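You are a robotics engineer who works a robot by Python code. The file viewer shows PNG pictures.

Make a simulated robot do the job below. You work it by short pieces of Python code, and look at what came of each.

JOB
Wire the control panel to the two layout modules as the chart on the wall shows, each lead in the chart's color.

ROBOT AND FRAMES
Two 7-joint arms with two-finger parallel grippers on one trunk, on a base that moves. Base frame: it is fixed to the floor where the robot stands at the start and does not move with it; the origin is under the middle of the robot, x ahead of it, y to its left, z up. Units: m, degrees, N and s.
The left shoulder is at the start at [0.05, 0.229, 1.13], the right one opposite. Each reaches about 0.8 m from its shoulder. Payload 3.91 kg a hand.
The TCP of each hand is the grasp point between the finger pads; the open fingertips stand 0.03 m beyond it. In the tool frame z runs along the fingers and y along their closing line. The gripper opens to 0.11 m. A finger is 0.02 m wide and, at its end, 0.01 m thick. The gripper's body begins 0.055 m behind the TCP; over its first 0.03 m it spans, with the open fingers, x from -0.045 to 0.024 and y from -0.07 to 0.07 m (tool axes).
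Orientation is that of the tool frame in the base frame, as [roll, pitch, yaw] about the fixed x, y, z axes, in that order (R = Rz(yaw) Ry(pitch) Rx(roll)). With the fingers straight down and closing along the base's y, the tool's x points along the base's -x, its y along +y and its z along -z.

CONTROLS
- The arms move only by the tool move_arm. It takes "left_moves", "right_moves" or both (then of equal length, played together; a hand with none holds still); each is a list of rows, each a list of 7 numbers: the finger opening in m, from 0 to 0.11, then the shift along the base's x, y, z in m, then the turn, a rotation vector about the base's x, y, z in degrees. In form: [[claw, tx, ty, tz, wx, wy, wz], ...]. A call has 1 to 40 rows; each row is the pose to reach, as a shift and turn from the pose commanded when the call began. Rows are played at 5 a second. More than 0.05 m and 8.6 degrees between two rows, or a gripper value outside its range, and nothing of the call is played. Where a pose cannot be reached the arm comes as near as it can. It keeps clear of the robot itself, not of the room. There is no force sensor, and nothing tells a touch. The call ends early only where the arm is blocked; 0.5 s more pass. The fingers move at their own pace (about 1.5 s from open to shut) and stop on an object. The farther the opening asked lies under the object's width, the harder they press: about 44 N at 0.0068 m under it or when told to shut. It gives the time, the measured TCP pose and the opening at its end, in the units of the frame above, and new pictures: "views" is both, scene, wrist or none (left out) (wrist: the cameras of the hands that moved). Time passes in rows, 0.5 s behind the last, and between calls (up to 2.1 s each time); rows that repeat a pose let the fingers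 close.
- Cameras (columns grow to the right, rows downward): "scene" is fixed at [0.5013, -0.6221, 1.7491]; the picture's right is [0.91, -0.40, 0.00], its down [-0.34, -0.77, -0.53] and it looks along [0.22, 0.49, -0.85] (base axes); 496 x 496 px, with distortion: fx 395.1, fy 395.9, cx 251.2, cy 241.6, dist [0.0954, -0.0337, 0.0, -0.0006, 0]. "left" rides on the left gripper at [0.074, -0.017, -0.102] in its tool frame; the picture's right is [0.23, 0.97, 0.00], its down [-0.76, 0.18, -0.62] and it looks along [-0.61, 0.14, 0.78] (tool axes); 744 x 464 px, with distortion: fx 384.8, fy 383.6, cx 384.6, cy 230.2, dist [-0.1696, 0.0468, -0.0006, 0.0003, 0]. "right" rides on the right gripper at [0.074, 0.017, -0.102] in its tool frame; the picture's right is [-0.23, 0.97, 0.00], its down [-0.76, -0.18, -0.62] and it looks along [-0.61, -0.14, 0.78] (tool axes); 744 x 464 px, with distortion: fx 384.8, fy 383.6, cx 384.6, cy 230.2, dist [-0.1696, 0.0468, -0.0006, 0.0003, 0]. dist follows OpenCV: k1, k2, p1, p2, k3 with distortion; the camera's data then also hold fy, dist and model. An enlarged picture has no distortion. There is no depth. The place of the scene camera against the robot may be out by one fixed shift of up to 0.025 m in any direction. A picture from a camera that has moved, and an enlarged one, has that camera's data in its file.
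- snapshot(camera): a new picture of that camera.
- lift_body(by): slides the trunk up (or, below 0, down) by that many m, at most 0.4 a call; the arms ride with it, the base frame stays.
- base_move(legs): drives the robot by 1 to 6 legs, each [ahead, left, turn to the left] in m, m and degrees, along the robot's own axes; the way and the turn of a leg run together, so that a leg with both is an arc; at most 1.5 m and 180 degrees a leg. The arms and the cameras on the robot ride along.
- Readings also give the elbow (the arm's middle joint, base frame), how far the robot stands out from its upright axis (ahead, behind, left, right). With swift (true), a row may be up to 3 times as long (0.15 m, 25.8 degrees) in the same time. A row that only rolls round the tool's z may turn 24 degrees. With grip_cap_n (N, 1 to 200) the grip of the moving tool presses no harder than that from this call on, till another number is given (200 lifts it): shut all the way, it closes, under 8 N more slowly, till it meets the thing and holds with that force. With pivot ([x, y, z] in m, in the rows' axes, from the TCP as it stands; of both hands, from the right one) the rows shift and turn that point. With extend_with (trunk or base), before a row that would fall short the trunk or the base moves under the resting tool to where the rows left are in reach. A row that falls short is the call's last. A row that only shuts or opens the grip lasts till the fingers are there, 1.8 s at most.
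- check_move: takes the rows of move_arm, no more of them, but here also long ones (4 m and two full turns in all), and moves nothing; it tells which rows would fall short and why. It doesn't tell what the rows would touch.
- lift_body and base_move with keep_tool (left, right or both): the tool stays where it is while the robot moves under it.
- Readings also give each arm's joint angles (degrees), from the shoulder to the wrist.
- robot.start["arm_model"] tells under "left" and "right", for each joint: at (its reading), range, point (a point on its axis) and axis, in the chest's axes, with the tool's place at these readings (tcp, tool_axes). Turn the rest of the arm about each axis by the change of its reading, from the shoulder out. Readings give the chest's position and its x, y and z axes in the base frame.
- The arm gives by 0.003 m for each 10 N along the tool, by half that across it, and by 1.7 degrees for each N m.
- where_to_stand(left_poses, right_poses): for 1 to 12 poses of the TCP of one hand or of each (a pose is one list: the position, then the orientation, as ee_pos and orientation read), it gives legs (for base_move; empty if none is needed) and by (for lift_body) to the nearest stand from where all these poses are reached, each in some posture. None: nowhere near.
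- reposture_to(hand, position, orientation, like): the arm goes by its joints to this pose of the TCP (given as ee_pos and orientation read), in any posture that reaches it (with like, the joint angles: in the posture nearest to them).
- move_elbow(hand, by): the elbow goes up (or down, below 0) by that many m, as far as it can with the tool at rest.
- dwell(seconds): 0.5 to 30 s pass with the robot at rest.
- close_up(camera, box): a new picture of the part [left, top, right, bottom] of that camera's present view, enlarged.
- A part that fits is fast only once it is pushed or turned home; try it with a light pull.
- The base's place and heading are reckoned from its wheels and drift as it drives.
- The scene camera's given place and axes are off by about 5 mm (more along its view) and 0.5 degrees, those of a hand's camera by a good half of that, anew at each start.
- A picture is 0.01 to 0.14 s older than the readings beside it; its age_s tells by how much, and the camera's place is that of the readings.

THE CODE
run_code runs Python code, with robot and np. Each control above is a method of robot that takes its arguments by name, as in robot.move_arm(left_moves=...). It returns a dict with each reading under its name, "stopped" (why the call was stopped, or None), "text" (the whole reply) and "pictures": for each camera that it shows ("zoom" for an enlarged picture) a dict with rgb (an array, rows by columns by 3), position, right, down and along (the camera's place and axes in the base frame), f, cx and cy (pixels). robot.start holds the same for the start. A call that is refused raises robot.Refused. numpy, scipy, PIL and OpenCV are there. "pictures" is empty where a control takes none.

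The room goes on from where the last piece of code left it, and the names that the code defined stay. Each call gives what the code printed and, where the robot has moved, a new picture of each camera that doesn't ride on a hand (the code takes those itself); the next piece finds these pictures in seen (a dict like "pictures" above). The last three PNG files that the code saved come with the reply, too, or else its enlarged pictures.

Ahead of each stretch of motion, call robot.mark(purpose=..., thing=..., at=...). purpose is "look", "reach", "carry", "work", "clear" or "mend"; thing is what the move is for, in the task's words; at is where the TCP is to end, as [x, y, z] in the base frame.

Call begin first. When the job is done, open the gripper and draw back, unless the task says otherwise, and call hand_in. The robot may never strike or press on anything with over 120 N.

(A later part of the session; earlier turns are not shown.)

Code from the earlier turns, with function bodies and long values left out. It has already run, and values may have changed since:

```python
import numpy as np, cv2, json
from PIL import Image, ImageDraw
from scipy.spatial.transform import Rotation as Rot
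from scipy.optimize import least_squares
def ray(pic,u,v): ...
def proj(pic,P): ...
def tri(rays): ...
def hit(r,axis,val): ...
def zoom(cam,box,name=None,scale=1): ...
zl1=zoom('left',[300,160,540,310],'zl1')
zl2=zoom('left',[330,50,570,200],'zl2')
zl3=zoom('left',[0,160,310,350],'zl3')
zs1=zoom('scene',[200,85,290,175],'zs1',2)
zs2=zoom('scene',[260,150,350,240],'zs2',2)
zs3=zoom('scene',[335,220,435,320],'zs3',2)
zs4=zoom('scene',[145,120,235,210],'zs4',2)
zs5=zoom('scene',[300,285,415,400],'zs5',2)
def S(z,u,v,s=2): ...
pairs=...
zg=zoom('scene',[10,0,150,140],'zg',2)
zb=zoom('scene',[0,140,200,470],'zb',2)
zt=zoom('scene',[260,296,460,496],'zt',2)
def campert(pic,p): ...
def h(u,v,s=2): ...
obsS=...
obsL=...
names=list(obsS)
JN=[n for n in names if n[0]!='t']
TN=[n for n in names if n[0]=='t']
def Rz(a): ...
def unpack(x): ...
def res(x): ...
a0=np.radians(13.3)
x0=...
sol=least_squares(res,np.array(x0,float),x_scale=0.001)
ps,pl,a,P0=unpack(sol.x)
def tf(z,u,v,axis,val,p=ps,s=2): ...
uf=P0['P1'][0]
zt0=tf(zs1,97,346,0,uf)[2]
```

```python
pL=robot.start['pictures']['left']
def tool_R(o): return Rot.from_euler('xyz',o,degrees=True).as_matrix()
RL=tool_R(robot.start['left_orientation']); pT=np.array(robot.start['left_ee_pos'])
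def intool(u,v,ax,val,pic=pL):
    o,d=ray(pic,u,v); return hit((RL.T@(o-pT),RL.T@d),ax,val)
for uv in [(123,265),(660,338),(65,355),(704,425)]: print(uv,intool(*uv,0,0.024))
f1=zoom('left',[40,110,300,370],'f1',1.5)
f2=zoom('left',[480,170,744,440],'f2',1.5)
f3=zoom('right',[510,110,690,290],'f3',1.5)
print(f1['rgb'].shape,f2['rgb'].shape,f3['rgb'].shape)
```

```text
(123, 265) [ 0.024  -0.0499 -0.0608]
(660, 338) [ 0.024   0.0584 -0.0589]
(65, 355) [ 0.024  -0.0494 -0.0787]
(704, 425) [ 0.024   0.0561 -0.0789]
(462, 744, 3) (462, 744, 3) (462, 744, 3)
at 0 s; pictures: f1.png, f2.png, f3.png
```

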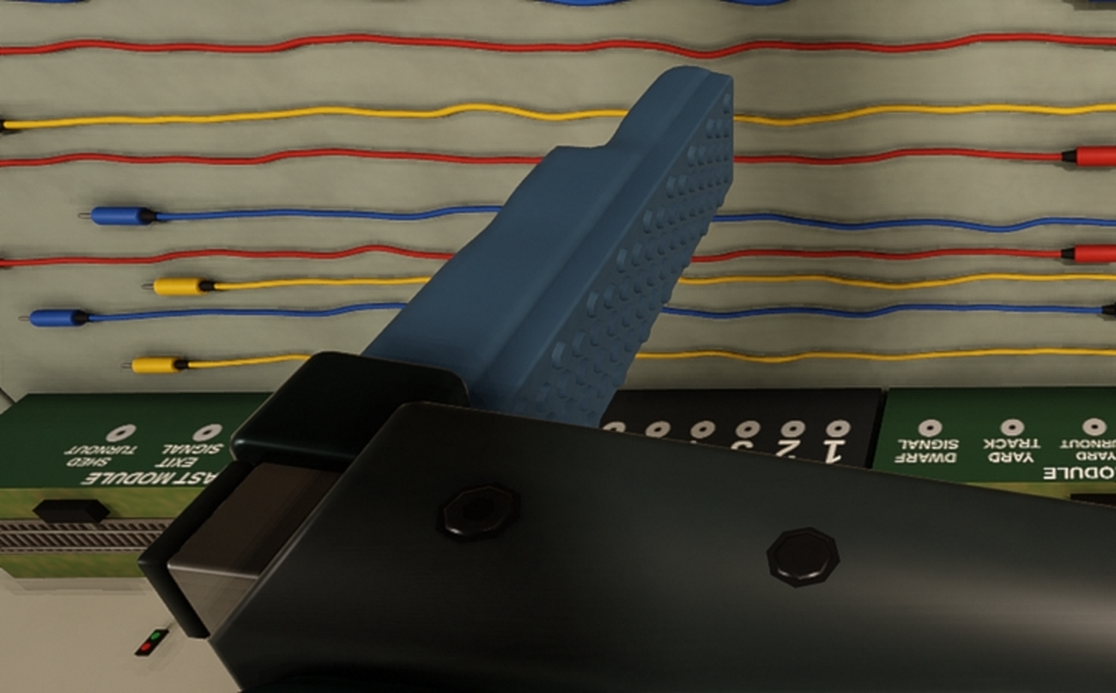

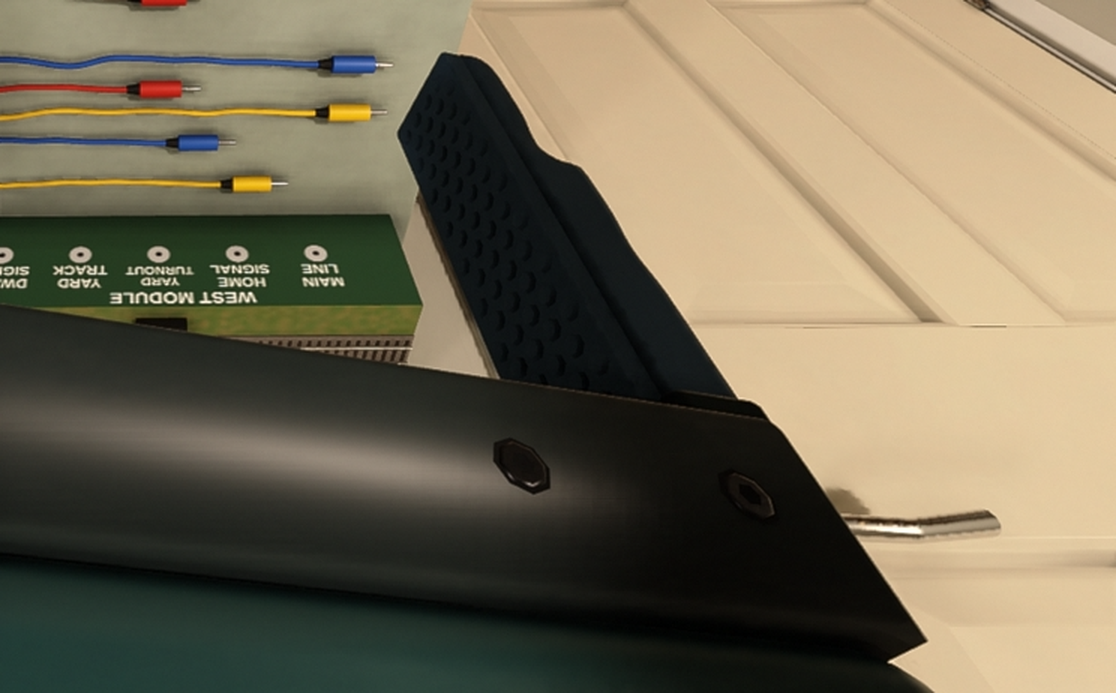

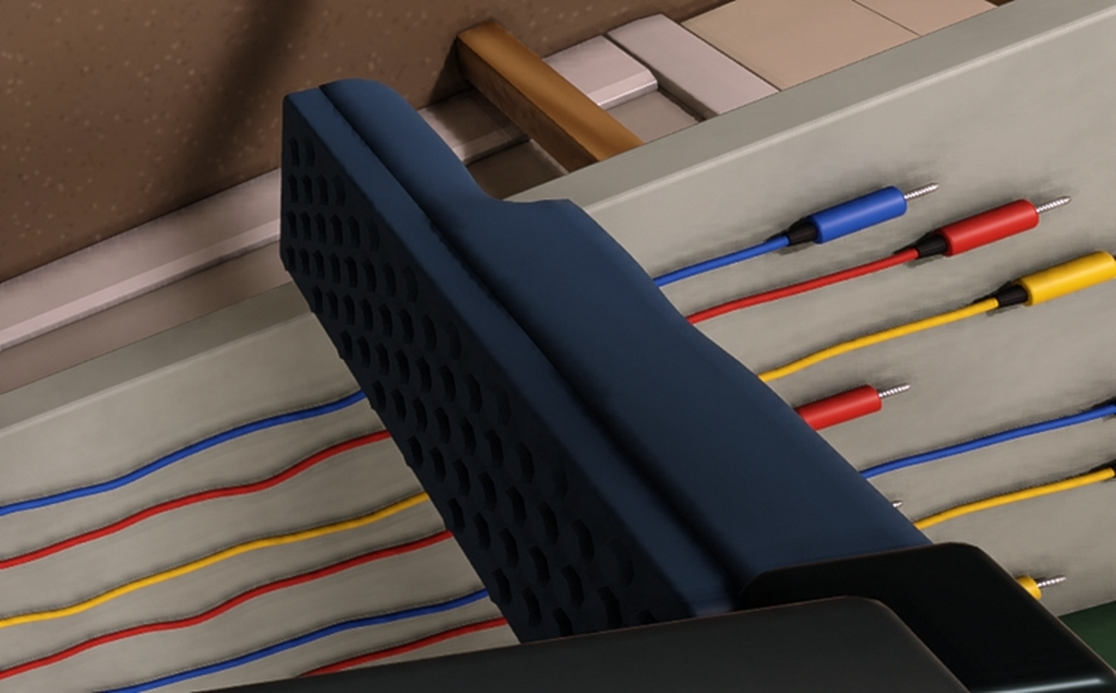

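```python
AM=robot.start['arm_model']
def fk(side,q):
    m=AM[side]; R=np.eye(3); t=np.zeros(3); pts=[]
    for i in range(7):
        Ri=Rot.from_rotvec(np.array(m['axis'][i])/np.linalg.norm(m['axis'][i])*np.radians(q[i]-m['at'][i])).as_matrix(); p=np.array(m['point'][i])
        pts.append(R@p+t)
        t=R@(p-Ri@p)+t; R=R@Ri
    return R@np.array(m['tcp'])+t, R@np.array(m['tool_axes']).T, pts
R0=np.diag([-1.,1,-1])
def Rtool(yaw,lean,roll=0):
    # in table axes: yaw 0 => pin along +u ; lean back from the pin ; roll about the pin's axis
    return Rot.from_euler('z',yaw,degrees=True).as_matrix()@Rot.from_euler('x',roll,degrees=True).as_matrix()@Rot.from_euler('y',-lean,degrees=True).as_matrix()@R0
def ik(side,p,R,q0=None):
    m=AM[side]; rg=np.array(m['range']); mid=rg.mean(1); hw=(rg[:,1]-rg[:,0])/2
    def r(q):
        pp,RR,_=fk(side,q); return np.r_[(pp-p)*1000,Rot.from_matrix(RR@R.T).as_rotvec()*200,((q-mid)/hw)**5*0.5]
    s=least_squares(r,np.clip(m['at'] if q0 is None else q0,rg[:,0]+1,rg[:,1]-1),bounds=(rg[:,0],rg[:,1]))
    return s.x,np.linalg.norm(s.fun[:6]),np.min(np.minimum(s.x-rg[:,0],rg[:,1]-s.x))
print(Rtool(0,10)[:,2])
for u0,zc in [(0.34,1.13),(0.37,1.13),(0.37,1.18)]:
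    print('stand',u0,zc)
    c=np.array([u0,-0.231,zc])
    for side,nm,p,R in [('left','MAIN',[0.893,0.2,0.858],Rtool(0,10)),('left','P9',[0.893,-0.361,0.858],Rtool(0,10)),('right','P1',[0.893,-0.1,0.858],Rtool(0,10)),('right','P3',[0.893,-0.166,0.86],Rtool(0,0)),
        ('left','9L',[0.87,0.152,0.825],Rtool(90,0,-12)),('left','1L',[0.614,0.09,0.825],Rtool(90,10)),('left','1Lup',[0.614,0.09,0.93],Rtool(90,10)),('right','1R',[0.612,-0.665,0.825],Rtool(-90,10)),('right','9R',[0.87,-0.6,0.825],Rtool(-90,0,12))]:
        q,e,mg=ik(side,np.array(p)-c,R); print(side,nm,np.round(q),round(e,2),round(mg,1),fk(side,q)[2][3]+c)
def pose_b(p,R): return list(Rz(a)@np.array(p))+list(Rot.from_matrix(Rz(a)@R).as_euler('xyz',degrees=True))
w=robot.where_to_stand(left_poses=[pose_b([0.893,0.2,0.858],Rtool(0,10)),pose_b([0.893,-0.361,0.858],Rtool(0,10)),pose_b([0.614,0.09,0.825],Rtool(90,10)),pose_b([0.87,0.152,0.825],Rtool(90,0))],
  right_poses=[pose_b([0.893,-0.1,0.858],Rtool(0,10)),pose_b([0.893,-0.62,0.858],Rtool(0,10)),pose_b([0.612,-0.665,0.825],Rtool(-90,10)),pose_b([0.87,-0.6,0.825],Rtool(-90,0))])
print(w['text'])
```

```text
[ 0.1736  0.     -0.9848]
stand 0.34 1.13
left MAIN [  82.   58.  -94.   71.  -93.   69. -166.] 0.0 6.4 [0.5695 0.2502 1.1047]
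left P9 [  80.  -21.  -92.   32. -104.   77. -125.] 0.01 1.8 [ 0.6678 -0.1328  1.0827]
right P1 [  80.  -22.  -92.   31. -104.   77. -125.] 0.01 1.4 [ 0.6669 -0.3274  1.0827]
right P3 [  83.  -11.  -94.   39.  -92.   82. -130.] 0.0 12.2 [ 0.6881 -0.3824  1.0901]
left 9L [  72.   60.  -86.   84. -103.   67.  -64.] 0.0 48.3 [0.5563 0.2553 1.0783]
left 1L [  64.   80.  -92.  137. -119.   84.  -28.] 0.0 6.8 [0.4572 0.2994 1.0962]
left 1Lup [ 95.  84. -98. 143. -98.  96. -31.] 0.0 1.1 [0.4432 0.3041 1.1316]
right 1R [  -8.  106.  -29.  128. -110.   58.  -46.] 0.0 16.2 [ 0.4175 -0.761   1.2016]
right 9R [  73.   59.  -87.   85. -104.   67.  -61.] 0.0 48.0 [ 0.5607 -0.7143  1.0781]
stand 0.37 1.13
left MAIN [  83.   64.  -95.   80.  -95.   68. -162.] 0.0 10.0 [0.5737 0.2671 1.1081]
left P9 [  81.  -15.  -94.   48. -105.   79. -115.] 0.0 7.7 [ 0.7099 -0.1032  1.0828]
right P1 [  81.  -16.  -94.   47. -105.   79. -115.] 0.0 7.4 [ 0.7094 -0.3575  1.0826]
right P3 [  84.   -5.  -97.   54.  -91.   81. -121.] 0.0 17.6 [ 0.7248 -0.4111  1.095 ]
left 9L [  70.   65.  -85.   91. -105.   67.  -61.] 0.0 48.4 [0.5627 0.2695 1.0806]
left 1L [  56.   83.  -87.  142. -122.   84.  -27.] 0.0 1.6 [0.4662 0.3037 1.0998]
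left 1Lup [ 125.   85. -130.  144.  -94.   95.  -32.] 17.05 0.0 [0.4601 0.3058 1.1428]
right 1R [   4.  108.  -44.  132. -113.   55.  -45.] 0.0 11.7 [ 0.4291 -0.7589  1.2141]
right 9R [  71.   64.  -86.   93. -106.   67.  -58.] 0.0 48.0 [ 0.5678 -0.7286  1.0802]
stand 0.37 1.18
left MAIN [  77.   61.  -96.   77.  -95.   62. -162.] 0.0 9.5 [0.5814 0.2605 1.141 ]
left P9 [  75.  -17.  -94.   42. -110.   75. -117.] 0.0 5.7 [ 0.6993 -0.1132  1.1016]
right P1 [  75.  -18.  -94.   42. -110.   75. -117.] 0.0 5.4 [ 0.6987 -0.3473  1.1016]
right P3 [  77.   -7.  -95.   49.  -97.   79. -123.] 0.0 16.0 [ 0.7172 -0.4023  1.1104]
left 9L [  64.   62.  -85.   87. -108.   61.  -61.] 0.0 54.2 [0.5687 0.2616 1.1101]
left 1L [  48.   79.  -89.  136. -131.   79.  -25.] 0.0 7.5 [0.4779 0.2988 1.1281]
left 1Lup [ 106.   85. -124.  144. -107.   87.  -29.] 10.66 0.0 [0.4659 0.3052 1.1815]
right 1R [  -5.   99.  -40.  127. -122.   56.  -42.] 0.0 16.9 [ 0.4386 -0.7679  1.2167]
right 9R [  65.   61.  -86.   88. -109.   61.  -58.] 0.0 53.7 [ 0.5734 -0.7207  1.1094]
legs: None
by: None
at 0 s; pictures: scene
```

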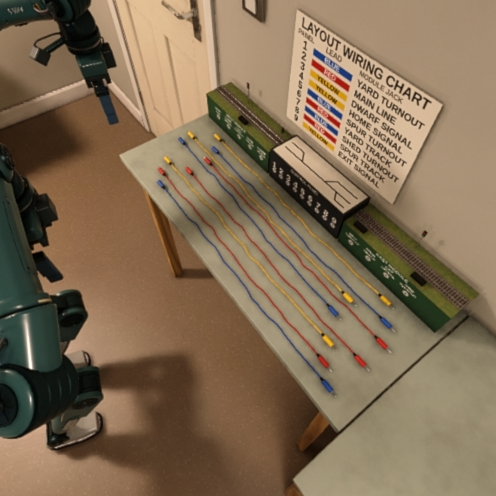

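```python
def stand(lp,rp):
    kw={}
    if lp: kw['left_poses']=[pose_b(*x) for x in lp]
    if rp: kw['right_poses']=[pose_b(*x) for x in rp]
    w=robot.where_to_stand(**kw)
    if w['legs'] is None: return None
    p=np.array([0.0012,0.0017,0]); hd=np.radians(0.2)
    for l in w['legs']:
        t=np.radians(l[2]); 
        if abs(t)>1e-6: M=np.array([[np.sin(t),-(1-np.cos(t))],[1-np.cos(t),np.sin(t)]])/t
        else: M=np.eye(2)
        p[:2]+=Rz(hd)[:2,:2]@M@np.array(l[:2]); hd+=t
    return w['legs'],w['by'],Rz(-a)@p,np.degrees(hd-a)
J=lambda v,l=10:([0.893,v,0.858],Rtool(0,l))
print('P5 both',stand([J(-0.231)],[J(-0.231)]))
print('P6 L,P4 R',stand([J(-0.263)],[J(-0.198)]))
print('P7 L,P3 R',stand([J(-0.296)],[J(-0.166)]))
print('P9 L,P1 R',stand([J(-0.361)],[J(-0.1)]))
print('west',stand([J(0.2),J(-0.034),J(-0.231),([0.87,0.152,0.825],Rtool(90,0)),([0.714,0.08,0.825],Rtool(90,10))],[J(-0.1),J(-0.166,0),J(-0.43),([0.87,-0.6,0.825],Rtool(-90,0)),([0.833,-0.645,0.825],Rtool(-90,10))]))
print('east',stand([J(-0.361),J(-0.296),([0.614,0.09,0.825],Rtool(90,10)),([0.683,0.165,0.825],Rtool(90,10))],[J(-0.62),J(-0.496),([0.612,-0.665,0.825],Rtool(-90,10))]))
for du in (0.03,0.06,0.09,0.12,0.15,0.2):
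    print('far',du,stand([([0.893+du,0.0,0.858],Rtool(0,0))],[([0.893+du,-0.46,0.858],Rtool(0,0))]))
```

```text
P5 both ([[0.45, -0.15, 0.0], [0.0, 0.0, 15.0]], 0.0, array([ 0.4034, -0.2507,  0.    ]), np.float64(1.3285467579876524))
P6 L,P4 R ([[0.45, -0.15, 0.0], [0.0, 0.0, 15.0]], -0.1, array([ 0.4034, -0.2507,  0.    ]), np.float64(1.3285467579876524))
P7 L,P3 R ([[0.45, -0.15, 0.0], [0.0, 0.0, 15.0]], -0.1, array([ 0.4034, -0.2507,  0.    ]), np.float64(1.3285467579876524))
P9 L,P1 R ([[0.45, -0.075, 0.0], [0.0, 0.0, 15.0]], -0.1, array([ 0.4211, -0.1779,  0.    ]), np.float64(1.3285467579876524))
west ([[0.45, -0.075, 0.0], [0.0, 0.0, 15.0]], -0.1, array([ 0.4211, -0.1779,  0.    ]), np.float64(1.3285467579876524))
east ([[0.45, -0.225, 0.0]], 0.0, array([ 0.3856, -0.3236,  0.    ]), np.float64(-13.671453242012346))
far 0.03 ([[0.45, 0.0, 0.0], [0.0, 0.0, 15.0]], 0.0, array([ 0.4388, -0.105 ,  0.    ]), np.float64(1.3285467579876524))
far 0.06 ([[0.45, 0.0, 0.0], [0.0, 0.0, 15.0]], 0.0, array([ 0.4388, -0.105 ,  0.    ]), np.float64(1.3285467579876524))
far 0.09 ([[0.45, 0.0, 0.0], [0.0, 0.0, 15.0]], -0.1, array([ 0.4388, -0.105 ,  0.    ]), np.float64(1.3285467579876524))
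far 0.12 ([[0.45, 0.0, 0.0], [0.0, 0.0, 15.0]], -0.1, array([ 0.4388, -0.105 ,  0.    ]), np.float64(1.3285467579876524))
far 0.15 ([[0.45, 0.0, 0.0], [0.0, 0.0, 15.0]], -0.1, array([ 0.4388, -0.105 ,  0.    ]), np.float64(1.3285467579876524))
far 0.2 None
at 0 s; pictures: scene
```

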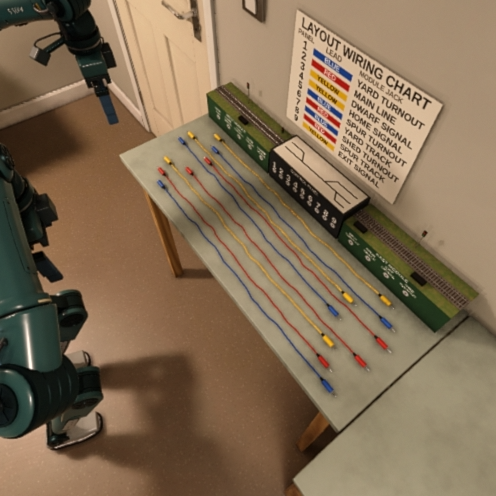

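```python
st=robot.start
def chk(side,poses,u0,v0):
    p0=np.array(st[side+'_ee_pos']); Rc=tool_R(st[side+'_orientation']); rows=[]
    for p,R in poses:
        rows.append([0.03]+list(np.array(p)-[u0,v0,0]-p0)+list(np.degrees(Rot.from_matrix(R@Rc.T).as_rotvec())))
    return robot.check_move(**{side+'_moves':rows})['text']
up=lambda x,dz=0.06:(np.array(x[0])+[0,0,dz],x[1])
for u0,v0 in [(0.36,-0.231),(0.385,-0.231),(0.37,-0.18)]:
    print('=====',u0,v0)
    k=([0.833,-0.645,0.825],Rtool(-90,10))
    print('R P1',chk('right',[up(k),k,up(k),J(-0.231),J(-0.166),J(-0.133),J(-0.1)],u0,v0))
    k=([0.614,0.09,0.825],Rtool(90,10))
    print('L P9',chk('left',[up(k),k,up(k),J(-0.231),J(-0.296),J(-0.329),J(-0.361)],u0,v0))
    k=([0.87,0.152,0.825],Rtool(90,0,-12))
    print('L MAIN',chk('left',[up(k),k,up(k),J(0.2),J(0.143),J(-0.034,0)],u0,v0))
```

```text
===== 0.36 -0.231
R P1 every row is in reach
L P9 left hand would fall short: row 1, 3 (row 1: joint 4 at its end (1 is at the shoulder); short by 0.02 m and 4.0 degrees; another posture of the arm reaches the last pose; with extend_with the robot looks for a place from which the rows are in reach)
L MAIN every row is in reach
===== 0.385 -0.231
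R P1 every row is in reach
L P9 left hand would fall short: row 1, 2, 3, 4 (row 1: joint 4 at its end (1 is at the shoulder); short by 0.072 m and 15.0 degrees; another posture of the arm reaches the last pose; with extend_with the robot looks for a place from which the rows are in reach)
L MAIN every row is in reach
===== 0.37 -0.18
R P1 every row is in reach
L P9 left hand would fall short: row 1, 2, 3, 4, 7 (row 1: joint 4 at its end (1 is at the shoulder); short by 0.053 m and 12.0 degrees; no clear posture reaches the last pose from here; it does with the base 0.1 m ahead and 0.0 to the left; it does with the tool turned by [-10.0, -11.0, -2.0] degrees about the base axes; with extend_with the robot looks for a place from which the rows are in reach)
L MAIN every row is in reach
at 0 s; pictures: scene
```

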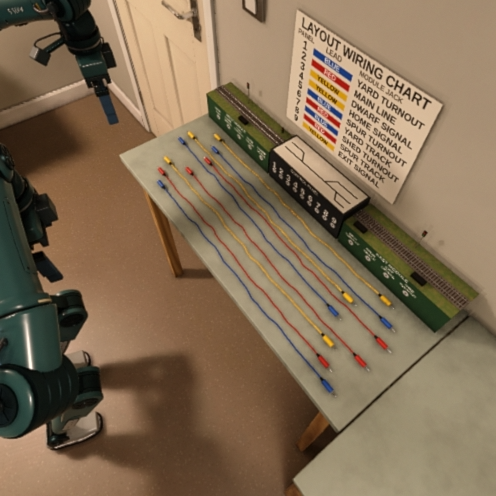

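```python
tgt=Rz(a)@np.array([0.36,-0.231,0]); t=a-np.radians(0.2)
M=np.array([[np.sin(t),-(1-np.cos(t))],[1-np.cos(t),np.sin(t)]])/t
leg=np.linalg.solve(M,Rz(-np.radians(0.2))[:2,:2]@(tgt[:2]-[0.0012,0.0017]))
print(leg,np.degrees(t))
robot.mark(purpose='reach',thing='the leads on the table',at=[float(x) for x in tgt+Rz(a)@np.array([0.5034,0.1825,1.176])])
last=robot.base_move(legs=[[float(leg[0]),float(leg[1]),float(np.degrees(t))]])
print(last['text'])
for c in ['left','right']:
    r=robot.snapshot(camera=c)
    Image.fromarray(r['pictures'][c]['rgb']).save(c+'.png')
print(r.keys())
```

```text
[ 0.3844 -0.1885] 13.671453242012346
time_s: 2.7
left_ee_pos: [0.853, 0.1534, 1.1768]
left_orientation: [180.0, 0.0, -167.0]
left_finger_gap: 0.1099
left_joint angles: [120.1, 30.8, -94.3, 73.0, -68.1, 107.9, -135.2]
left_elbow: [0.6038, 0.2886, 1.2654]
right_ee_pos: [0.7508, -0.1969, 1.1506]
right_orientation: [179.9, 0.0, -167.1]
right_finger_gap: 0.1101
right_joint angles: [104.4, 36.7, -63.3, 115.4, -62.0, 115.2, -92.1]
right_elbow: [0.7837, -0.4642, 1.2052]
trunk travel left (down, up): [-0.35, 0.153]
robot x, y, heading: [0.4031, -0.138, 13.1]
stands out: [0.552, 0.295, 0.436, 0.468]
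chest position: [0.4042, -0.1399, 1.1305]
chest axes: [[0.9745, 0.2243, 0.0005], [-0.2243, 0.9745, -0.0002], [-0.0006, 0.0001, 1.0]]
dict_keys(['stopped', 'text', 'taken', 'pictures'])
at 3 s; pictures: scene, left.png, right.png
```

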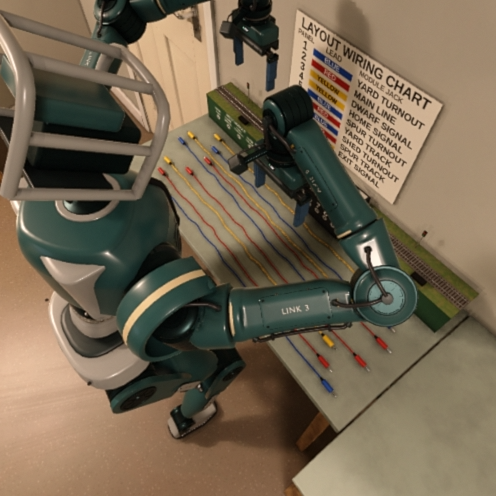

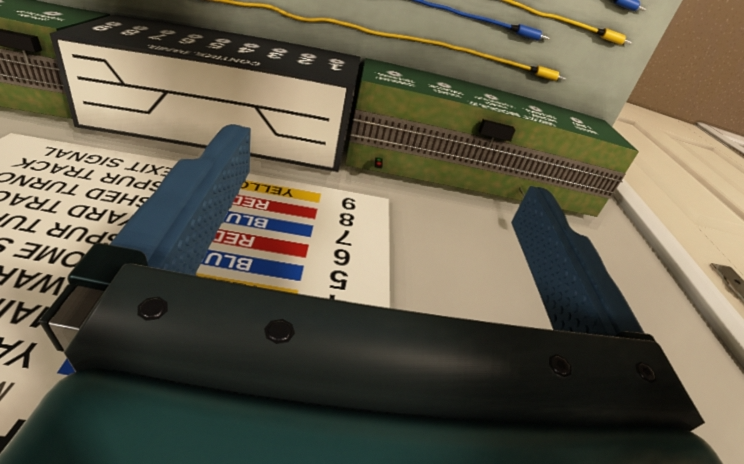

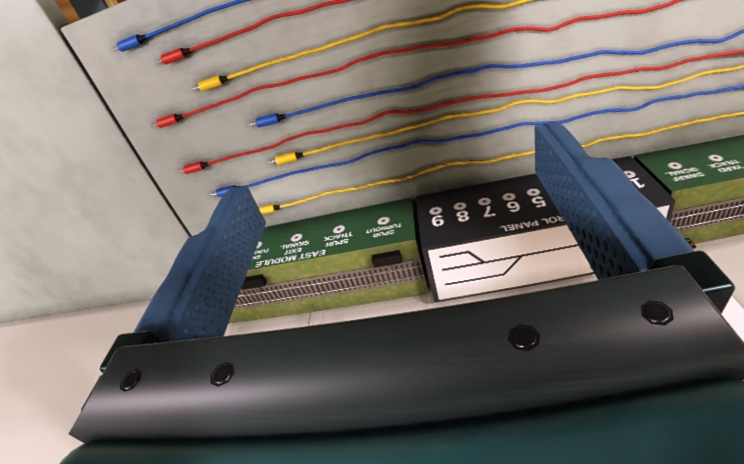

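```python
from scipy.ndimage import map_coordinates, gaussian_filter, gaussian_filter1d
import pickle
W,H=744,464
CAL={'left':np.zeros(6),'right':np.zeros(6),'scene':np.zeros(6)}   # mount errors in the camera's own axes
def camR(p): 
    M=np.c_[p['right'],p['down'],p['along']]; U,_,Vt=np.linalg.svd(M); return U@Vt
def fix(pic,cam,c=None,e=None):
    c=CAL[cam] if c is None else c
    if e is not None: c=c+e
    Rc=camR(pic); q=dict(pic); q['position']=np.array(pic['position'])+Rc@c[:3]
    R2=Rc@Rot.from_rotvec(c[3:6]).as_matrix(); q['right'],q['down'],q['along']=R2.T
    return q
G={'a':a,'uf':P0['P1'][0],'zj':P0['P1'][2],'v':{n:P0[n][1] for n in JN},'zp':0.7973}
def T2B(p): return np.array(p,float)@Rz(G['a']).T
def B2T(p): return np.array(p,float)@Rz(G['a'])
def jack(n): return np.array([G['uf'],G['v'][n],G['zj']])
def snap(cam): return robot.snapshot(camera=cam)['pictures'][cam]
def zoom_at(cam,full,PT,half=None,mag=6):
    uv=proj(fix(full,cam),T2B(PT))[0]; hh,ww=full['rgb'].shape[:2]
    bw,bh=int(round(ww/mag)),int(round(hh/mag))
    l=int(np.clip(round(uv[0]-bw/2),0,ww-bw)); t=int(np.clip(round(uv[1]-bh/2),0,hh-bh))
    return zoom(cam,[l,t,l+bw,t+bh])
def samp(img,uv):
    uv=np.asarray(uv); return map_coordinates(img,[uv[...,1],uv[...,0]],order=1,mode='constant',cval=np.nan)
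def rectify(z,cam,c,half=0.022,res=0.0001):
    g=np.arange(-half,half+1e-9,res); V,Z=np.meshgrid(g,g)
    P=np.stack([np.full(V.size,c[0]),c[1]-V.ravel(),c[2]-Z.ravel()],1)
    uv=proj(fix(z,cam),T2B(P)).reshape(len(g),len(g),2).astype(np.float32)
    return cv2.remap(z['rgb'],uv[...,0],uv[...,1],cv2.INTER_LINEAR),g
RR=0.009
def find_ring(z,cam,n,half=0.022):
    c=jack(n); im,g=rectify(z,cam,c,half); res=g[1]-g[0]
    gray=im.astype(np.float32).min(2)
    k=int(0.0115/res); yy,xx=np.mgrid[-k:k+1,-k:k+1]*res; rr=np.hypot(xx,yy)
    t=((rr<RR)&(rr>0.0025)).astype(np.float32)
    m=cv2.matchTemplate(gray,t,cv2.TM_CCOEFF_NORMED); iy,ix=np.unravel_index(np.argmax(m),m.shape); sc=m.max()
    cx,cy=ix+k,iy+k; gs=gaussian_filter(gray,1.5)
    th=np.linspace(0,2*np.pi,120,endpoint=False); rs=np.arange(RR-0.002,RR+0.002,res/2)/res
    for it in range(2):
        uv=np.stack([cx+np.outer(np.cos(th),rs),cy+np.outer(np.sin(th),rs)],-1)
        d=-np.gradient(samp(gs,uv),axis=1); d=np.nan_to_num(d); j=d.argmax(1); s=d.max(1)
        w=np.clip(d-0.5*s[:,None],0,None)*(np.abs(np.arange(len(rs))[None]-j[:,None])<14); re=(w*rs).sum(1)/(w.sum(1)+1e-9)
        ok=s>0.35*np.percentile(s,75)
        px,py=cx+re*np.cos(th),cy+re*np.sin(th)
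        f=least_squares(lambda x:np.hypot(px[ok]-x[0],py[ok]-x[1])-x[2],[cx,cy,RR/res],loss='cauchy',f_scale=0.8)
        cx,cy,rad=f.x
    inl=(np.abs(f.fun)<2).sum()/120
    Pc=np.array([c[0],c[1]-(g[0]+cx*res),c[2]-(g[0]+cy*res)])
    uv=proj(fix(z,cam),T2B(Pc))[0]
    vis=im.copy(); cv2.circle(vis,(int(cx*16),int(cy*16)),int(rad*16),(255,0,0),1,cv2.LINE_AA,4)
    return dict(n=n,xy=np.array([(uv[0]-z['cx'])/z['f'],(uv[1]-z['cy'])/z['f']]),sc=float(sc),inl=inl,rad=rad*res,P=Pc,vis=vis)
def sheet(ims,name,cols=6,size=180):
    rows=(len(ims)+cols-1)//cols; S_=Image.new('RGB',(cols*size,rows*size))
    for i,im in enumerate(ims): S_.paste(Image.fromarray(im).resize((size,size),Image.LANCZOS),((i%cols)*size,(i//cols)*size))
    S_.save(name+'.png')
def strip(p): return {k:v for k,v in p.items() if k!='rgb'}
VIEWS=[]
def look_rings(cam,ns,full=None,verbose=True):
    full=snap(cam) if full is None else full; out=[]
    for n in ns:
        uv=proj(fix(full,cam),T2B(jack(n)))[0]; hh,ww=full['rgb'].shape[:2]
        d=(T2B(jack(n))-full['position']); 
        if not(8<uv[0]<ww-8 and 8<uv[1]<hh-8) or d@full['along']/np.linalg.norm(d)<0.55: continue
        dist=np.linalg.norm(d); mag=float(np.clip(hh/(0.05/dist*full['f']),2,6))
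        z=zoom_at(cam,full,jack(n),mag=mag)
        try: o=find_ring(z,cam,n)
        except Exception as e: continue
        out.append(o)
        if verbose: print(cam,n,'sc %.2f inl %.2f rad %.4f'%(o['sc'],o['inl'],o['rad']),np.round((o['P']-jack(n))*1000,1))
    return full,out
fR,oR=look_rings('right',JN); fL,oL=look_rings('left',JN)
sheet([o['vis'] for o in oR+oL],'rings',cols=8,size=140)
```

```text
right YTRACK sc 0.62 inl 0.99 rad 0.0080 [ 0.  -2.4 12.7]
right DWARF sc 0.76 inl 1.00 rad 0.0081 [ 0.  -1.  11.9]
right P1 sc 0.71 inl 0.64 rad 0.0082 [ 0.   0.6 10.9]
right P2 sc 0.31 inl 0.19 rad 0.0091 [ 0.  -5.4 -0.9]
right P3 sc 0.40 inl 0.12 rad 0.0089 [ 0.   1.9 -0.8]
right P4 sc 0.39 inl 0.18 rad 0.0090 [ 0.  -4.6  6.4]
right P5 sc 0.85 inl 1.00 rad 0.0082 [0.  2.5 9.1]
right P6 sc 0.85 inl 1.00 rad 0.0082 [0.  2.9 8.5]
right P7 sc 0.85 inl 1.00 rad 0.0082 [0.  3.2 8.1]
right P8 sc 0.85 inl 1.00 rad 0.0082 [0.  3.5 7.6]
right P9 sc 0.86 inl 1.00 rad 0.0082 [0.  3.6 7.1]
right STURN sc 0.87 inl 1.00 rad 0.0083 [0.  3.7 5.9]
right STRACK sc 0.88 inl 1.00 rad 0.0083 [0.  3.7 5. ]
right EXIT sc 0.89 inl 1.00 rad 0.0084 [0.  3.3 4.1]
right SHED sc 0.48 inl 0.42 rad 0.0083 [0.  3.  3.1]
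left MAIN sc 0.90 inl 0.92 rad 0.0084 [ 0.   4.  -3.5]
left HOME sc 0.90 inl 0.92 rad 0.0084 [ 0.   3.2 -4. ]
left YTURN sc 0.90 inl 0.94 rad 0.0084 [ 0.   2.7 -4.8]
left YTRACK sc 0.90 inl 0.93 rad 0.0084 [ 0.   1.8 -5.6]
left DWARF sc 0.91 inl 0.97 rad 0.0085 [ 0.   0.9 -6.1]
left P1 sc 0.91 inl 0.97 rad 0.0085 [ 0. -0. -7.]
left P2 sc 0.92 inl 0.95 rad 0.0085 [ 0.  -0.9 -7.4]
left P3 sc 0.92 inl 0.96 rad 0.0085 [ 0.  -1.5 -7.7]
left P4 sc 0.92 inl 0.93 rad 0.0085 [ 0.  -2.3 -8.2]
left P5 sc 0.92 inl 0.86 rad 0.0085 [ 0.  -3.1 -8.5]
left P6 sc 0.91 inl 0.91 rad 0.0085 [ 0.  -3.9 -8.9]
left P7 sc 0.91 inl 0.90 rad 0.0085 [ 0.  -4.8 -9.3]
left P8 sc 0.91 inl 0.87 rad 0.0085 [ 0.  -5.7 -9.7]
left P9 sc 0.91 inl 0.88 rad 0.0085 [  0.   -6.7 -10.1]
left STURN sc 0.89 inl 0.87 rad 0.0086 [  0.   -9.1 -11. ]
at 3 s; pictures: rings.png
```

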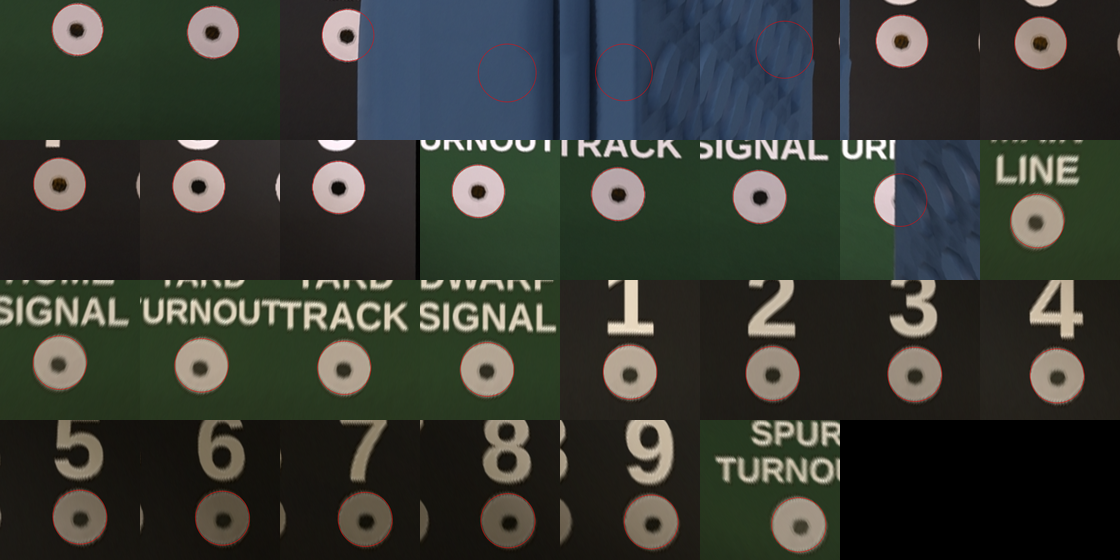

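```python
RR=0.0085
COL={1:'blue',2:'red',3:'yellow',4:'red',5:'blue',6:'red',7:'yellow',8:'blue',9:'yellow'}
PL={'r':0.007,'L':0.030,'pin':0.015}
# plug state on the table: body centre (u,v) and yaw of the pin
PLUG={}
for n in TN:
    s=1 if n[2]=='L' else -1
    PLUG[n[1:]]=np.array([P0[n][0],P0[n][1]-s*0.030,s*np.pi/2])
TH=np.linspace(0,2*np.pi,72,endpoint=False)
def cyl(c,d,r,L):
    e1=np.cross(d,[0,0,1.]); e1/=np.linalg.norm(e1); e2=np.cross(d,e1)
    ring=r*(np.outer(np.cos(TH),e1)+np.outer(np.sin(TH),e2))
    return np.r_[c+d*L/2+ring,c-d*L/2+ring]
def plug_cd(x,zp=None): return np.array([x[0],x[1],G['zp'] if zp is None else zp]),np.array([np.cos(x[2]),np.sin(x[2]),0])
def chroma(rgb,col):
    f=rgb.astype(np.float32); R_,G_,B_=f[...,0],f[...,1],f[...,2]; s=f.sum(2)+40
    if col=='red': return (R_-G_)/s
    if col=='yellow': return ((R_+G_)/2-B_-np.clip(R_-1.7*G_,0,None))/s
    return (B_-R_)/s
THR={'red':0.25,'yellow':0.24,'blue':0.16}
def hull_samples(uv,n=100):
    hl=cv2.convexHull(uv.astype(np.float32))[:,0].astype(float); hl=np.r_[hl,hl[:1]]
    seg=np.diff(hl,axis=0); ln=np.hypot(*seg.T); cs=np.r_[0,np.cumsum(ln)]; t=(np.arange(n)+.5)*cs[-1]/n
    i=np.clip(np.searchsorted(cs,t)-1,0,len(seg)-1); p=hl[i]+seg[i]*((t-cs[i])/ln[i])[:,None]
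    nn=np.c_[seg[i,1],-seg[i,0]]/ln[i][:,None]; nn*=np.sign(((p-hl.mean(0))*nn).sum(1))[:,None]
    return p,nn
def edges(ch,p,nn,rng):
    rs=np.arange(-rng,rng+.01,0.5); pr=samp(ch,p[:,None]+nn[:,None]*rs[None,:,None]); bad=np.isnan(pr).any(1)
    d=-np.gradient(np.nan_to_num(pr),axis=1); j=d.argmax(1); s=d.max(1)
    w=np.clip(d-0.5*s[:,None],0,None)*(np.abs(np.arange(len(rs))[None]-j[:,None])<10); re=(w*rs).sum(1)/(w.sum(1)+1e-9)
    ok=(~bad)&(s>0.3*np.percentile(s,75))&(j>1)&(j<len(rs)-2)
    return p+nn*re[:,None],ok
def find_plug(z,cam,key,x0=None):
    col=COL[int(key[0])]; x=np.array(PLUG[key] if x0 is None else x0,float); zf=fix(z,cam)
    ch=gaussian_filter(chroma(z['rgb'],col),1.0)
    def sil(x,r=None,L=None):
        c,d=plug_cd(x); return proj(zf,T2B(cyl(c,d,r or PL['r'],L or PL['L'])))
    c,d=plug_cd(x); ppm=z['f']/((T2B(c)-zf['position'])@zf['along'])
    k=max(3,int(0.008*ppm)); m=cv2.morphologyEx((ch>THR[col]).astype(np.uint8),cv2.MORPH_CLOSE,np.ones((5,5),np.uint8))
    m=cv2.morphologyEx(m,cv2.MORPH_OPEN,cv2.getStructuringElement(cv2.MORPH_ELLIPSE,(k,k)))
    nl,lab,stt,cen=cv2.connectedComponentsWithStats(m); pc=proj(zf,T2B(c))[0]
    if nl<2: return None
    area=cv2.contourArea(cv2.convexHull(sil(x).astype(np.float32)))
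    i=1+np.argmin(np.hypot(*(cen[1:]-pc).T)+1e4*(np.abs(np.log(stt[1:,4]/area))>0.9))
    o,dd=ray(zf,*cen[i]); x[:2]=hit((B2T(o),B2T(dd)),2,G['zp'])[:2]
    r_,L_=PL['r'],PL['L']
    for rng in (0.004,0.002,0.001):
        p,nn=hull_samples(sil(x,r_,L_)); e,ok=edges(ch,p,nn,max(4,rng*ppm))
        f=least_squares(lambda y:(nn[ok]@sil(y[:3],y[3],y[4]).T).max(1)-(nn[ok]*e[ok]).sum(1),np.r_[x,r_,L_],loss='cauchy',f_scale=max(0.7,rng*ppm/6),x_scale=[.001,.001,.05,.001,.001])
        x=f.x[:3]; r_,L_=f.x[3:]
    good=np.abs(f.fun)<max(1.2,0.00025*ppm); e=e[ok][good]; nn=nn[ok][good]
    vis=z['rgb'].copy()
    for q in e: cv2.circle(vis,(int(q[0]*16),int(q[1]*16)),16,(0,255,0),-1,cv2.LINE_AA,4)
    cc=proj(zf,T2B(plug_cd(x)[0]))[0].astype(int); hw=int(0.035*ppm)
    vis=cv2.copyMakeBorder(vis,hw,hw,hw,hw,cv2.BORDER_CONSTANT); cc=np.clip(cc,0,[z['rgb'].shape[1],z['rgb'].shape[0]]); vis=vis[cc[1]:cc[1]+2*hw,cc[0]:cc[0]+2*hw]
    return dict(key=key,x=x,r=r_,L=L_,e=(e-[z['cx'],z['cy']])/z['f'],nn=nn,inl=len(e)/100,vis=vis,rms=float(np.std(f.fun[good])/ppm))
def look_plugs(cam,keys,full=None,verbose=True):
    full=snap(cam) if full is None else full; out=[]
    for k in keys:
        c=plug_cd(PLUG[k])[0]; uv=proj(fix(full,cam),T2B(c))[0]; hh,ww=full['rgb'].shape[:2]; d=T2B(c)-full['position']
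        if not(8<uv[0]<ww-8 and 8<uv[1]<hh-8) or d@full['along']/np.linalg.norm(d)<0.55: continue
        mag=float(np.clip(hh/(0.06/np.linalg.norm(d)*full['f']),1.5,6)); z=zoom_at(cam,full,c,mag=mag)
        try: o=find_plug(z,cam,k)
        except Exception as ex: o=None
        if o is None: continue
        out.append(o)
        if verbose: print(cam,k,'inl %.2f r %.4f L %.4f rms %.2f'%(o['inl'],o['r'],o['L'],o['rms']*1000),np.round((o['x']-PLUG[k])*[1000,1000,57.3],1))
    return full,out
_,pR=look_plugs('right',list(PLUG),fR); _,pLf=look_plugs('left',list(PLUG),fL)
sheet([o['vis'] for o in pR+pLf],'plugs',cols=7,size=160)
```

```text
right 9R inl 0.58 r 0.0056 L 0.0188 rms 0.16 [ 1.8  4.8 -0.1]
right 8R inl 0.26 r 0.0052 L 0.0000 rms 0.04 [ -2.2   4.  -83.9]
right 7R inl 0.90 r 0.0059 L 0.0260 rms 0.14 [ 2.  -0.8 -1. ]
right 6R inl 0.87 r 0.0059 L 0.0282 rms 0.05 [ 0.5 -0.1 -0.4]
right 5R inl 0.88 r 0.0058 L 0.0258 rms 0.09 [ 2.  -0.1 -1.6]
right 4R inl 0.89 r 0.0059 L 0.0283 rms 0.07 [-0.1  0.5 -1.2]
right 3R inl 0.86 r 0.0060 L 0.0284 rms 0.09 [ 0.7  1.5 -1.1]
right 2R inl 0.87 r 0.0059 L 0.0283 rms 0.06 [-0.1  1.3 -0.9]
right 1R inl 0.86 r 0.0059 L 0.0282 rms 0.08 [-0.6  1.5 -1.3]
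left 9L inl 0.79 r 0.0058 L 0.0251 rms 0.13 [-1.7  5.7 -0.5]
left 8L inl 0.86 r -0.0058 L 0.0258 rms 0.08 [-1.8  5.4 -0.6]
left 7L inl 0.88 r 0.0060 L 0.0280 rms 0.10 [-1.4  4.8 -0.7]
at 3 s; pictures: plugs.png
```

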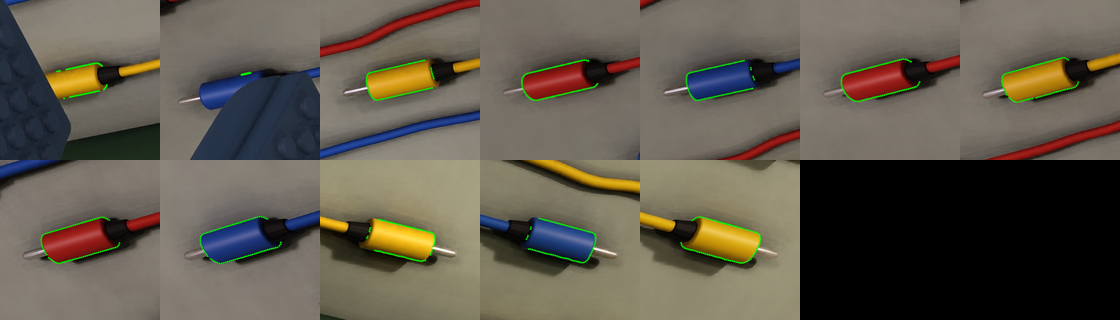

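```python
PL.update(r=0.006,L=0.028)
def find_plug(z,cam,key,x0=None):
    col=COL[int(key[0])]; x=np.array(PLUG[key] if x0 is None else x0,float); zf=fix(z,cam)
    ch=gaussian_filter(chroma(z['rgb'],col),1.0)
    def sil(x,r=None,L=None):
        c,d=plug_cd(x); return proj(zf,T2B(cyl(c,d,r or PL['r'],L or PL['L'])))
    c,d=plug_cd(x); ppm=z['f']/((T2B(c)-zf['position'])@zf['along'])
    k=max(3,int(0.007*ppm)); m=cv2.morphologyEx((ch>THR[col]).astype(np.uint8),cv2.MORPH_CLOSE,np.ones((5,5),np.uint8))
    m=cv2.morphologyEx(m,cv2.MORPH_OPEN,cv2.getStructuringElement(cv2.MORPH_ELLIPSE,(k,k)))
    nl,lab,stt,cen=cv2.connectedComponentsWithStats(m); pc=proj(zf,T2B(c))[0]
    if nl<2: return None
    area=cv2.contourArea(cv2.convexHull(sil(x).astype(np.float32)))
    ds=np.hypot(*(cen[1:]-pc).T)+1e4*(np.abs(np.log(stt[1:,4]/area))>0.7); i=1+np.argmin(ds)
    if ds.min()<0.02*ppm:
        o,dd=ray(zf,*cen[i]); x[:2]=hit((B2T(o),B2T(dd)),2,G['zp'])[:2]
    r_=PL['r']
    for rng in (0.004,0.002,0.001):
        p,nn=hull_samples(sil(x,r_)); c,d=plug_cd(x); ax=np.diff(proj(zf,T2B([c,c+d*0.01])),axis=0)[0]; ax/=np.linalg.norm(ax)
        keep=nn@ax>-0.2; p,nn=p[keep],nn[keep]; e,ok=edges(ch,p,nn,max(4,rng*ppm))
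        f=least_squares(lambda y:np.r_[(nn[ok]@sil(y[:3],y[3]).T).max(1)-(nn[ok]*e[ok]).sum(1),(y[3]-PL['r'])*ppm*np.ones(3)],np.r_[x,r_],loss='cauchy',f_scale=max(0.7,rng*ppm/6),x_scale=[.001,.001,.05,.001])
        x=f.x[:3]; r_=f.x[3]
    fun=f.fun[:-3]; good=np.abs(fun)<max(1.2,0.00025*ppm); e=e[ok][good]; nn=nn[ok][good]
    vis=z['rgb'].copy()
    for q in e: cv2.circle(vis,(int(q[0]*16),int(q[1]*16)),24,(0,255,0),-1,cv2.LINE_AA,4)
    cc=proj(zf,T2B(plug_cd(x)[0]))[0].astype(int); hw=int(0.035*ppm)
    vis=cv2.copyMakeBorder(vis,hw,hw,hw,hw,cv2.BORDER_CONSTANT); cc=np.clip(cc,0,[z['rgb'].shape[1],z['rgb'].shape[0]]); vis=vis[cc[1]:cc[1]+2*hw,cc[0]:cc[0]+2*hw]
    c,d=plug_cd(x); Pc=proj(zf,T2B(c))[0]
    return dict(key=key,x=x,r=r_,L=PL['L'],xy=(Pc-[z['cx'],z['cy']])/z['f'],inl=len(e)/keep.sum(),vis=vis,rms=float(np.std(fun[good])/ppm),f=z['f'])
def add_view(cam,full,rings,plugs,drop=(),tag=''):
    ob=[(o['n'],o['xy']) for o in rings if o['sc']>0.7 and o['inl']>0.8 and o['n'] not in drop]
    ob+=[(o['key'],o['xy']) for o in plugs if o['inl']>0.85 and o['key'] not in drop and o['key'] in PLUG]
    VIEWS.append(dict(cam=cam,pos=np.array(full['position']),R=camR(full),ob=ob,tag=tag)); return [o[0] for o in ob]
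def bundle(sig_p=0.0003,sig_r=0.0008,verbose=True):
    pk=sorted({n for V in VIEWS for n,_ in V['ob'] if n not in JN}); nv=len(VIEWS); cams=['left','right','scene']
    x0=np.r_[CAL['left'],CAL['right'],CAL['scene'],G['a'],G['uf'],G['zj'],G['zp'],[G['v'][n] for n in JN],np.ravel([PLUG0[k][:2] for k in pk]),np.zeros(6*nv)]
    idx={n:i for i,n in enumerate(JN+pk)}
    pre=[(np.array([idx[n] for n,_ in V['ob']]),np.array([o for _,o in V['ob']]),np.array([1 if n in JN else 2.5 for n,_ in V['ob']])) for V in VIEWS]
    def res(x,parts=False):
        aa,uf,zj,zp=x[18:22]; P=np.r_[np.c_[np.full(18,uf),x[22:40],np.full(18,zj)],np.c_[x[40:40+2*len(pk)].reshape(-1,2),np.full(len(pk),zp)]]@Rz(aa).T
        E=x[40+2*len(pk):].reshape(-1,6); r=[]; out=[]
        for V,e,(ii,xy,sg) in zip(VIEWS,E,pre):
            c=x[6*cams.index(V['cam']):][:6]+e; R2=V['R']@cv2.Rodrigues(c[3:])[0]; Q=(P[ii]-V['pos']-V['R']@c[:3])@R2
            d=Q[:,:2]/Q[:,2:]-xy; s=sg*np.hypot(0.0002,0.00006/Q[:,2]); r.append((d/s[:,None]).ravel()); out.append(d*Q[:,2:]*1000)
            r.append(np.r_[e[:3]/sig_p,e[3:]/sig_r]*(1 if V['cam']!='scene' else 50))
        r+=[x[0:3]/0.002,x[3:6]/0.004,x[6:9]/0.002,x[9:12]/0.004,x[12:15]/0.015,x[15:18]/0.015]
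        for gI in (range(0,5),range(5,14),range(14,18)): r.append(np.diff(x[22:40][list(gI)],2)/0.00005)
        if parts: return out,E
        return np.concatenate(r)
    s=least_squares(res,x0,x_scale=0.001,loss='soft_l1',f_scale=2); x=s.x
    for i,c in enumerate(cams): CAL[c]=x[6*i:6*i+6].copy()
    G.update(a=x[18],uf=x[19],zj=x[20],zp=x[21]); G['v']=dict(zip(JN,x[22:40]))
    for i,k in enumerate(pk):
        PLUG0[k][:2]=x[40+2*i:42+2*i]
    cov=np.linalg.pinv(s.jac.T@s.jac); sd=np.sqrt(np.diag(cov))
    out,E=res(x,True)
    if verbose:
        for c in cams: print(c,np.round(CAL[c][:3]*1000,2),np.round(np.degrees(CAL[c][3:]),2))
        print('sd cal',np.round(sd[:3]*1000,2),np.round(sd[6:9]*1000,2))
        print('a %.3f uf %.4f zj %.4f zp %.4f  dz %.4f'%(np.degrees(G['a']),G['uf'],G['zj'],G['zp'],G['zj']-G['zp']),'sd',np.round(sd[19:22]*1000,2))
        print({k:round(float(v),4) for k,v in G['v'].items()})
        for V,o,e in list(zip(VIEWS,out,E))[-8:]: print(V['cam'],V['tag'],len(o),'rms %.2f max %.2f'%(np.sqrt((o**2).mean()),np.abs(o).max()),np.round(e[:3]*1000,2),np.round(np.degrees(e[3:]),3))
    for V,e in zip(VIEWS,E): V['e']=e
PLUG0={k:v.copy() for k,v in PLUG.items()}
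_,pR=look_plugs('right',list(PLUG),fR,False); _,pLf=look_plugs('left',list(PLUG),fL,False)
print(add_view('right',fR,oR,pR,drop=('9R','8R'),tag='stand')); print(add_view('left',fL,oL,pLf,tag='stand'))
# the first scene pictures (fixed camera; nothing has been moved since)
CAL['scene']=np.r_[camR(zs1).T@ps[:3],camR(zs1).T@ps[3:]]
oS=[find_ring(obsS[n][0],'scene',n) for n in JN]; pS=[find_plug(zs4 if k[1]=='L' else zs5,'scene',k) for k in PLUG]
print(add_view('scene',zs1,oS,[p for p in pS if p],tag='start'))
bundle()
for k in PLUG: PLUG[k][:2]=PLUG0[k][:2]
print(PLUG)
```

```text
['DWARF', 'P5', 'P6', 'P7', 'P8', 'P9', 'STURN', 'STRACK', 'EXIT', '7R', '6R', '5R', '4R', '2R', '1R']
['MAIN', 'HOME', 'YTURN', 'YTRACK', 'DWARF', 'P1', 'P2', 'P3', 'P4', 'P5', 'P6', 'P7', 'P8', 'P9', 'STURN', '9L', '8L', '7L']
['DWARF', 'P1', 'P2', 'P3', 'P4', 'P5', 'P6', 'P7', 'P8', 'P9', 'STURN', 'STRACK', 'EXIT', 'SHED', '9L', '8L', '7L', '6L', '5L', '4L', '3L', '2L', '1L', '9R', '8R', '7R', '6R', '5R', '4R', '3R', '2R', '1R']
left [-0.09  1.28 -1.01] [-0.04 -0.2   0.08]
right [-0.13 -1.23  0.83] [ 0.06  0.02 -0.23]
scene [ 1.99  0.93 10.09] [ 0.69 -0.03 -0.29]
sd cal [1.81 1.85 1.64] [1.87 1.76 1.56]
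a 13.524 uf 0.9087 zj 0.8441 zp 0.8089  dz 0.0352 sd [2.8  3.98 4.2 ]
{'MAIN': 0.2021, 'HOME': 0.144, 'YTURN': 0.086, 'YTRACK': 0.0279, 'DWARF': -0.0302, 'P1': -0.0953, 'P2': -0.1274, 'P3': -0.1595, 'P4': -0.1915, 'P5': -0.2236, 'P6': -0.2556, 'P7': -0.2877, 'P8': -0.3197, 'P9': -0.3518, 'STURN': -0.4219, 'STRACK': -0.484, 'EXIT': -0.5461, 'SHED': -0.6082}
right stand 15 rms 0.04 max 0.11 [-0.   -0.03  0.02] [ 0.002  0.001 -0.008]
left stand 18 rms 0.02 max 0.03 [-0.    0.03 -0.02] [-0.002 -0.007  0.003]
scene start 32 rms 0.08 max 0.32 [0. 0. 0.] [ 0. -0. -0.]
{'9L': array([0.8712, 0.1557, 1.5708]), '8L': array([0.8317, 0.114 , 1.5708]), '7L': array([0.8062, 0.2172, 1.5708]), '6L': array([0.7849, 0.086 , 1.5708]), '5L': array([0.7662, 0.2137, 1.5708]), '4L': array([0.7143, 0.0867, 1.5708]), '3L': array([0.6836, 0.1654, 1.5708]), '2L': array([0.6443, 0.1364, 1.5708]), '1L': array([0.616 , 0.0925, 1.5708]), '9R': array([ 0.8754, -0.5882, -1.5708]), '8R': array([ 0.8318, -0.6295, -1.5708]), '7R': array([ 0.8055, -0.5264, -1.5708]), '6R': array([ 0.7854, -0.6573, -1.5708]), '5R': array([ 0.7502, -0.5296, -1.5708]), '4R': array([ 0.7144, -0.6568, -1.5708]), '3R': array([ 0.6874, -0.5782, -1.5708]), '2R': array([ 0.6448, -0.6072, -1.5708]), '1R': array([ 0.6147, -0.6512, -1.5708])}
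at 3 s; pictures: 105_zoom.png, 106_zoom.png, 107_zoom.png
```

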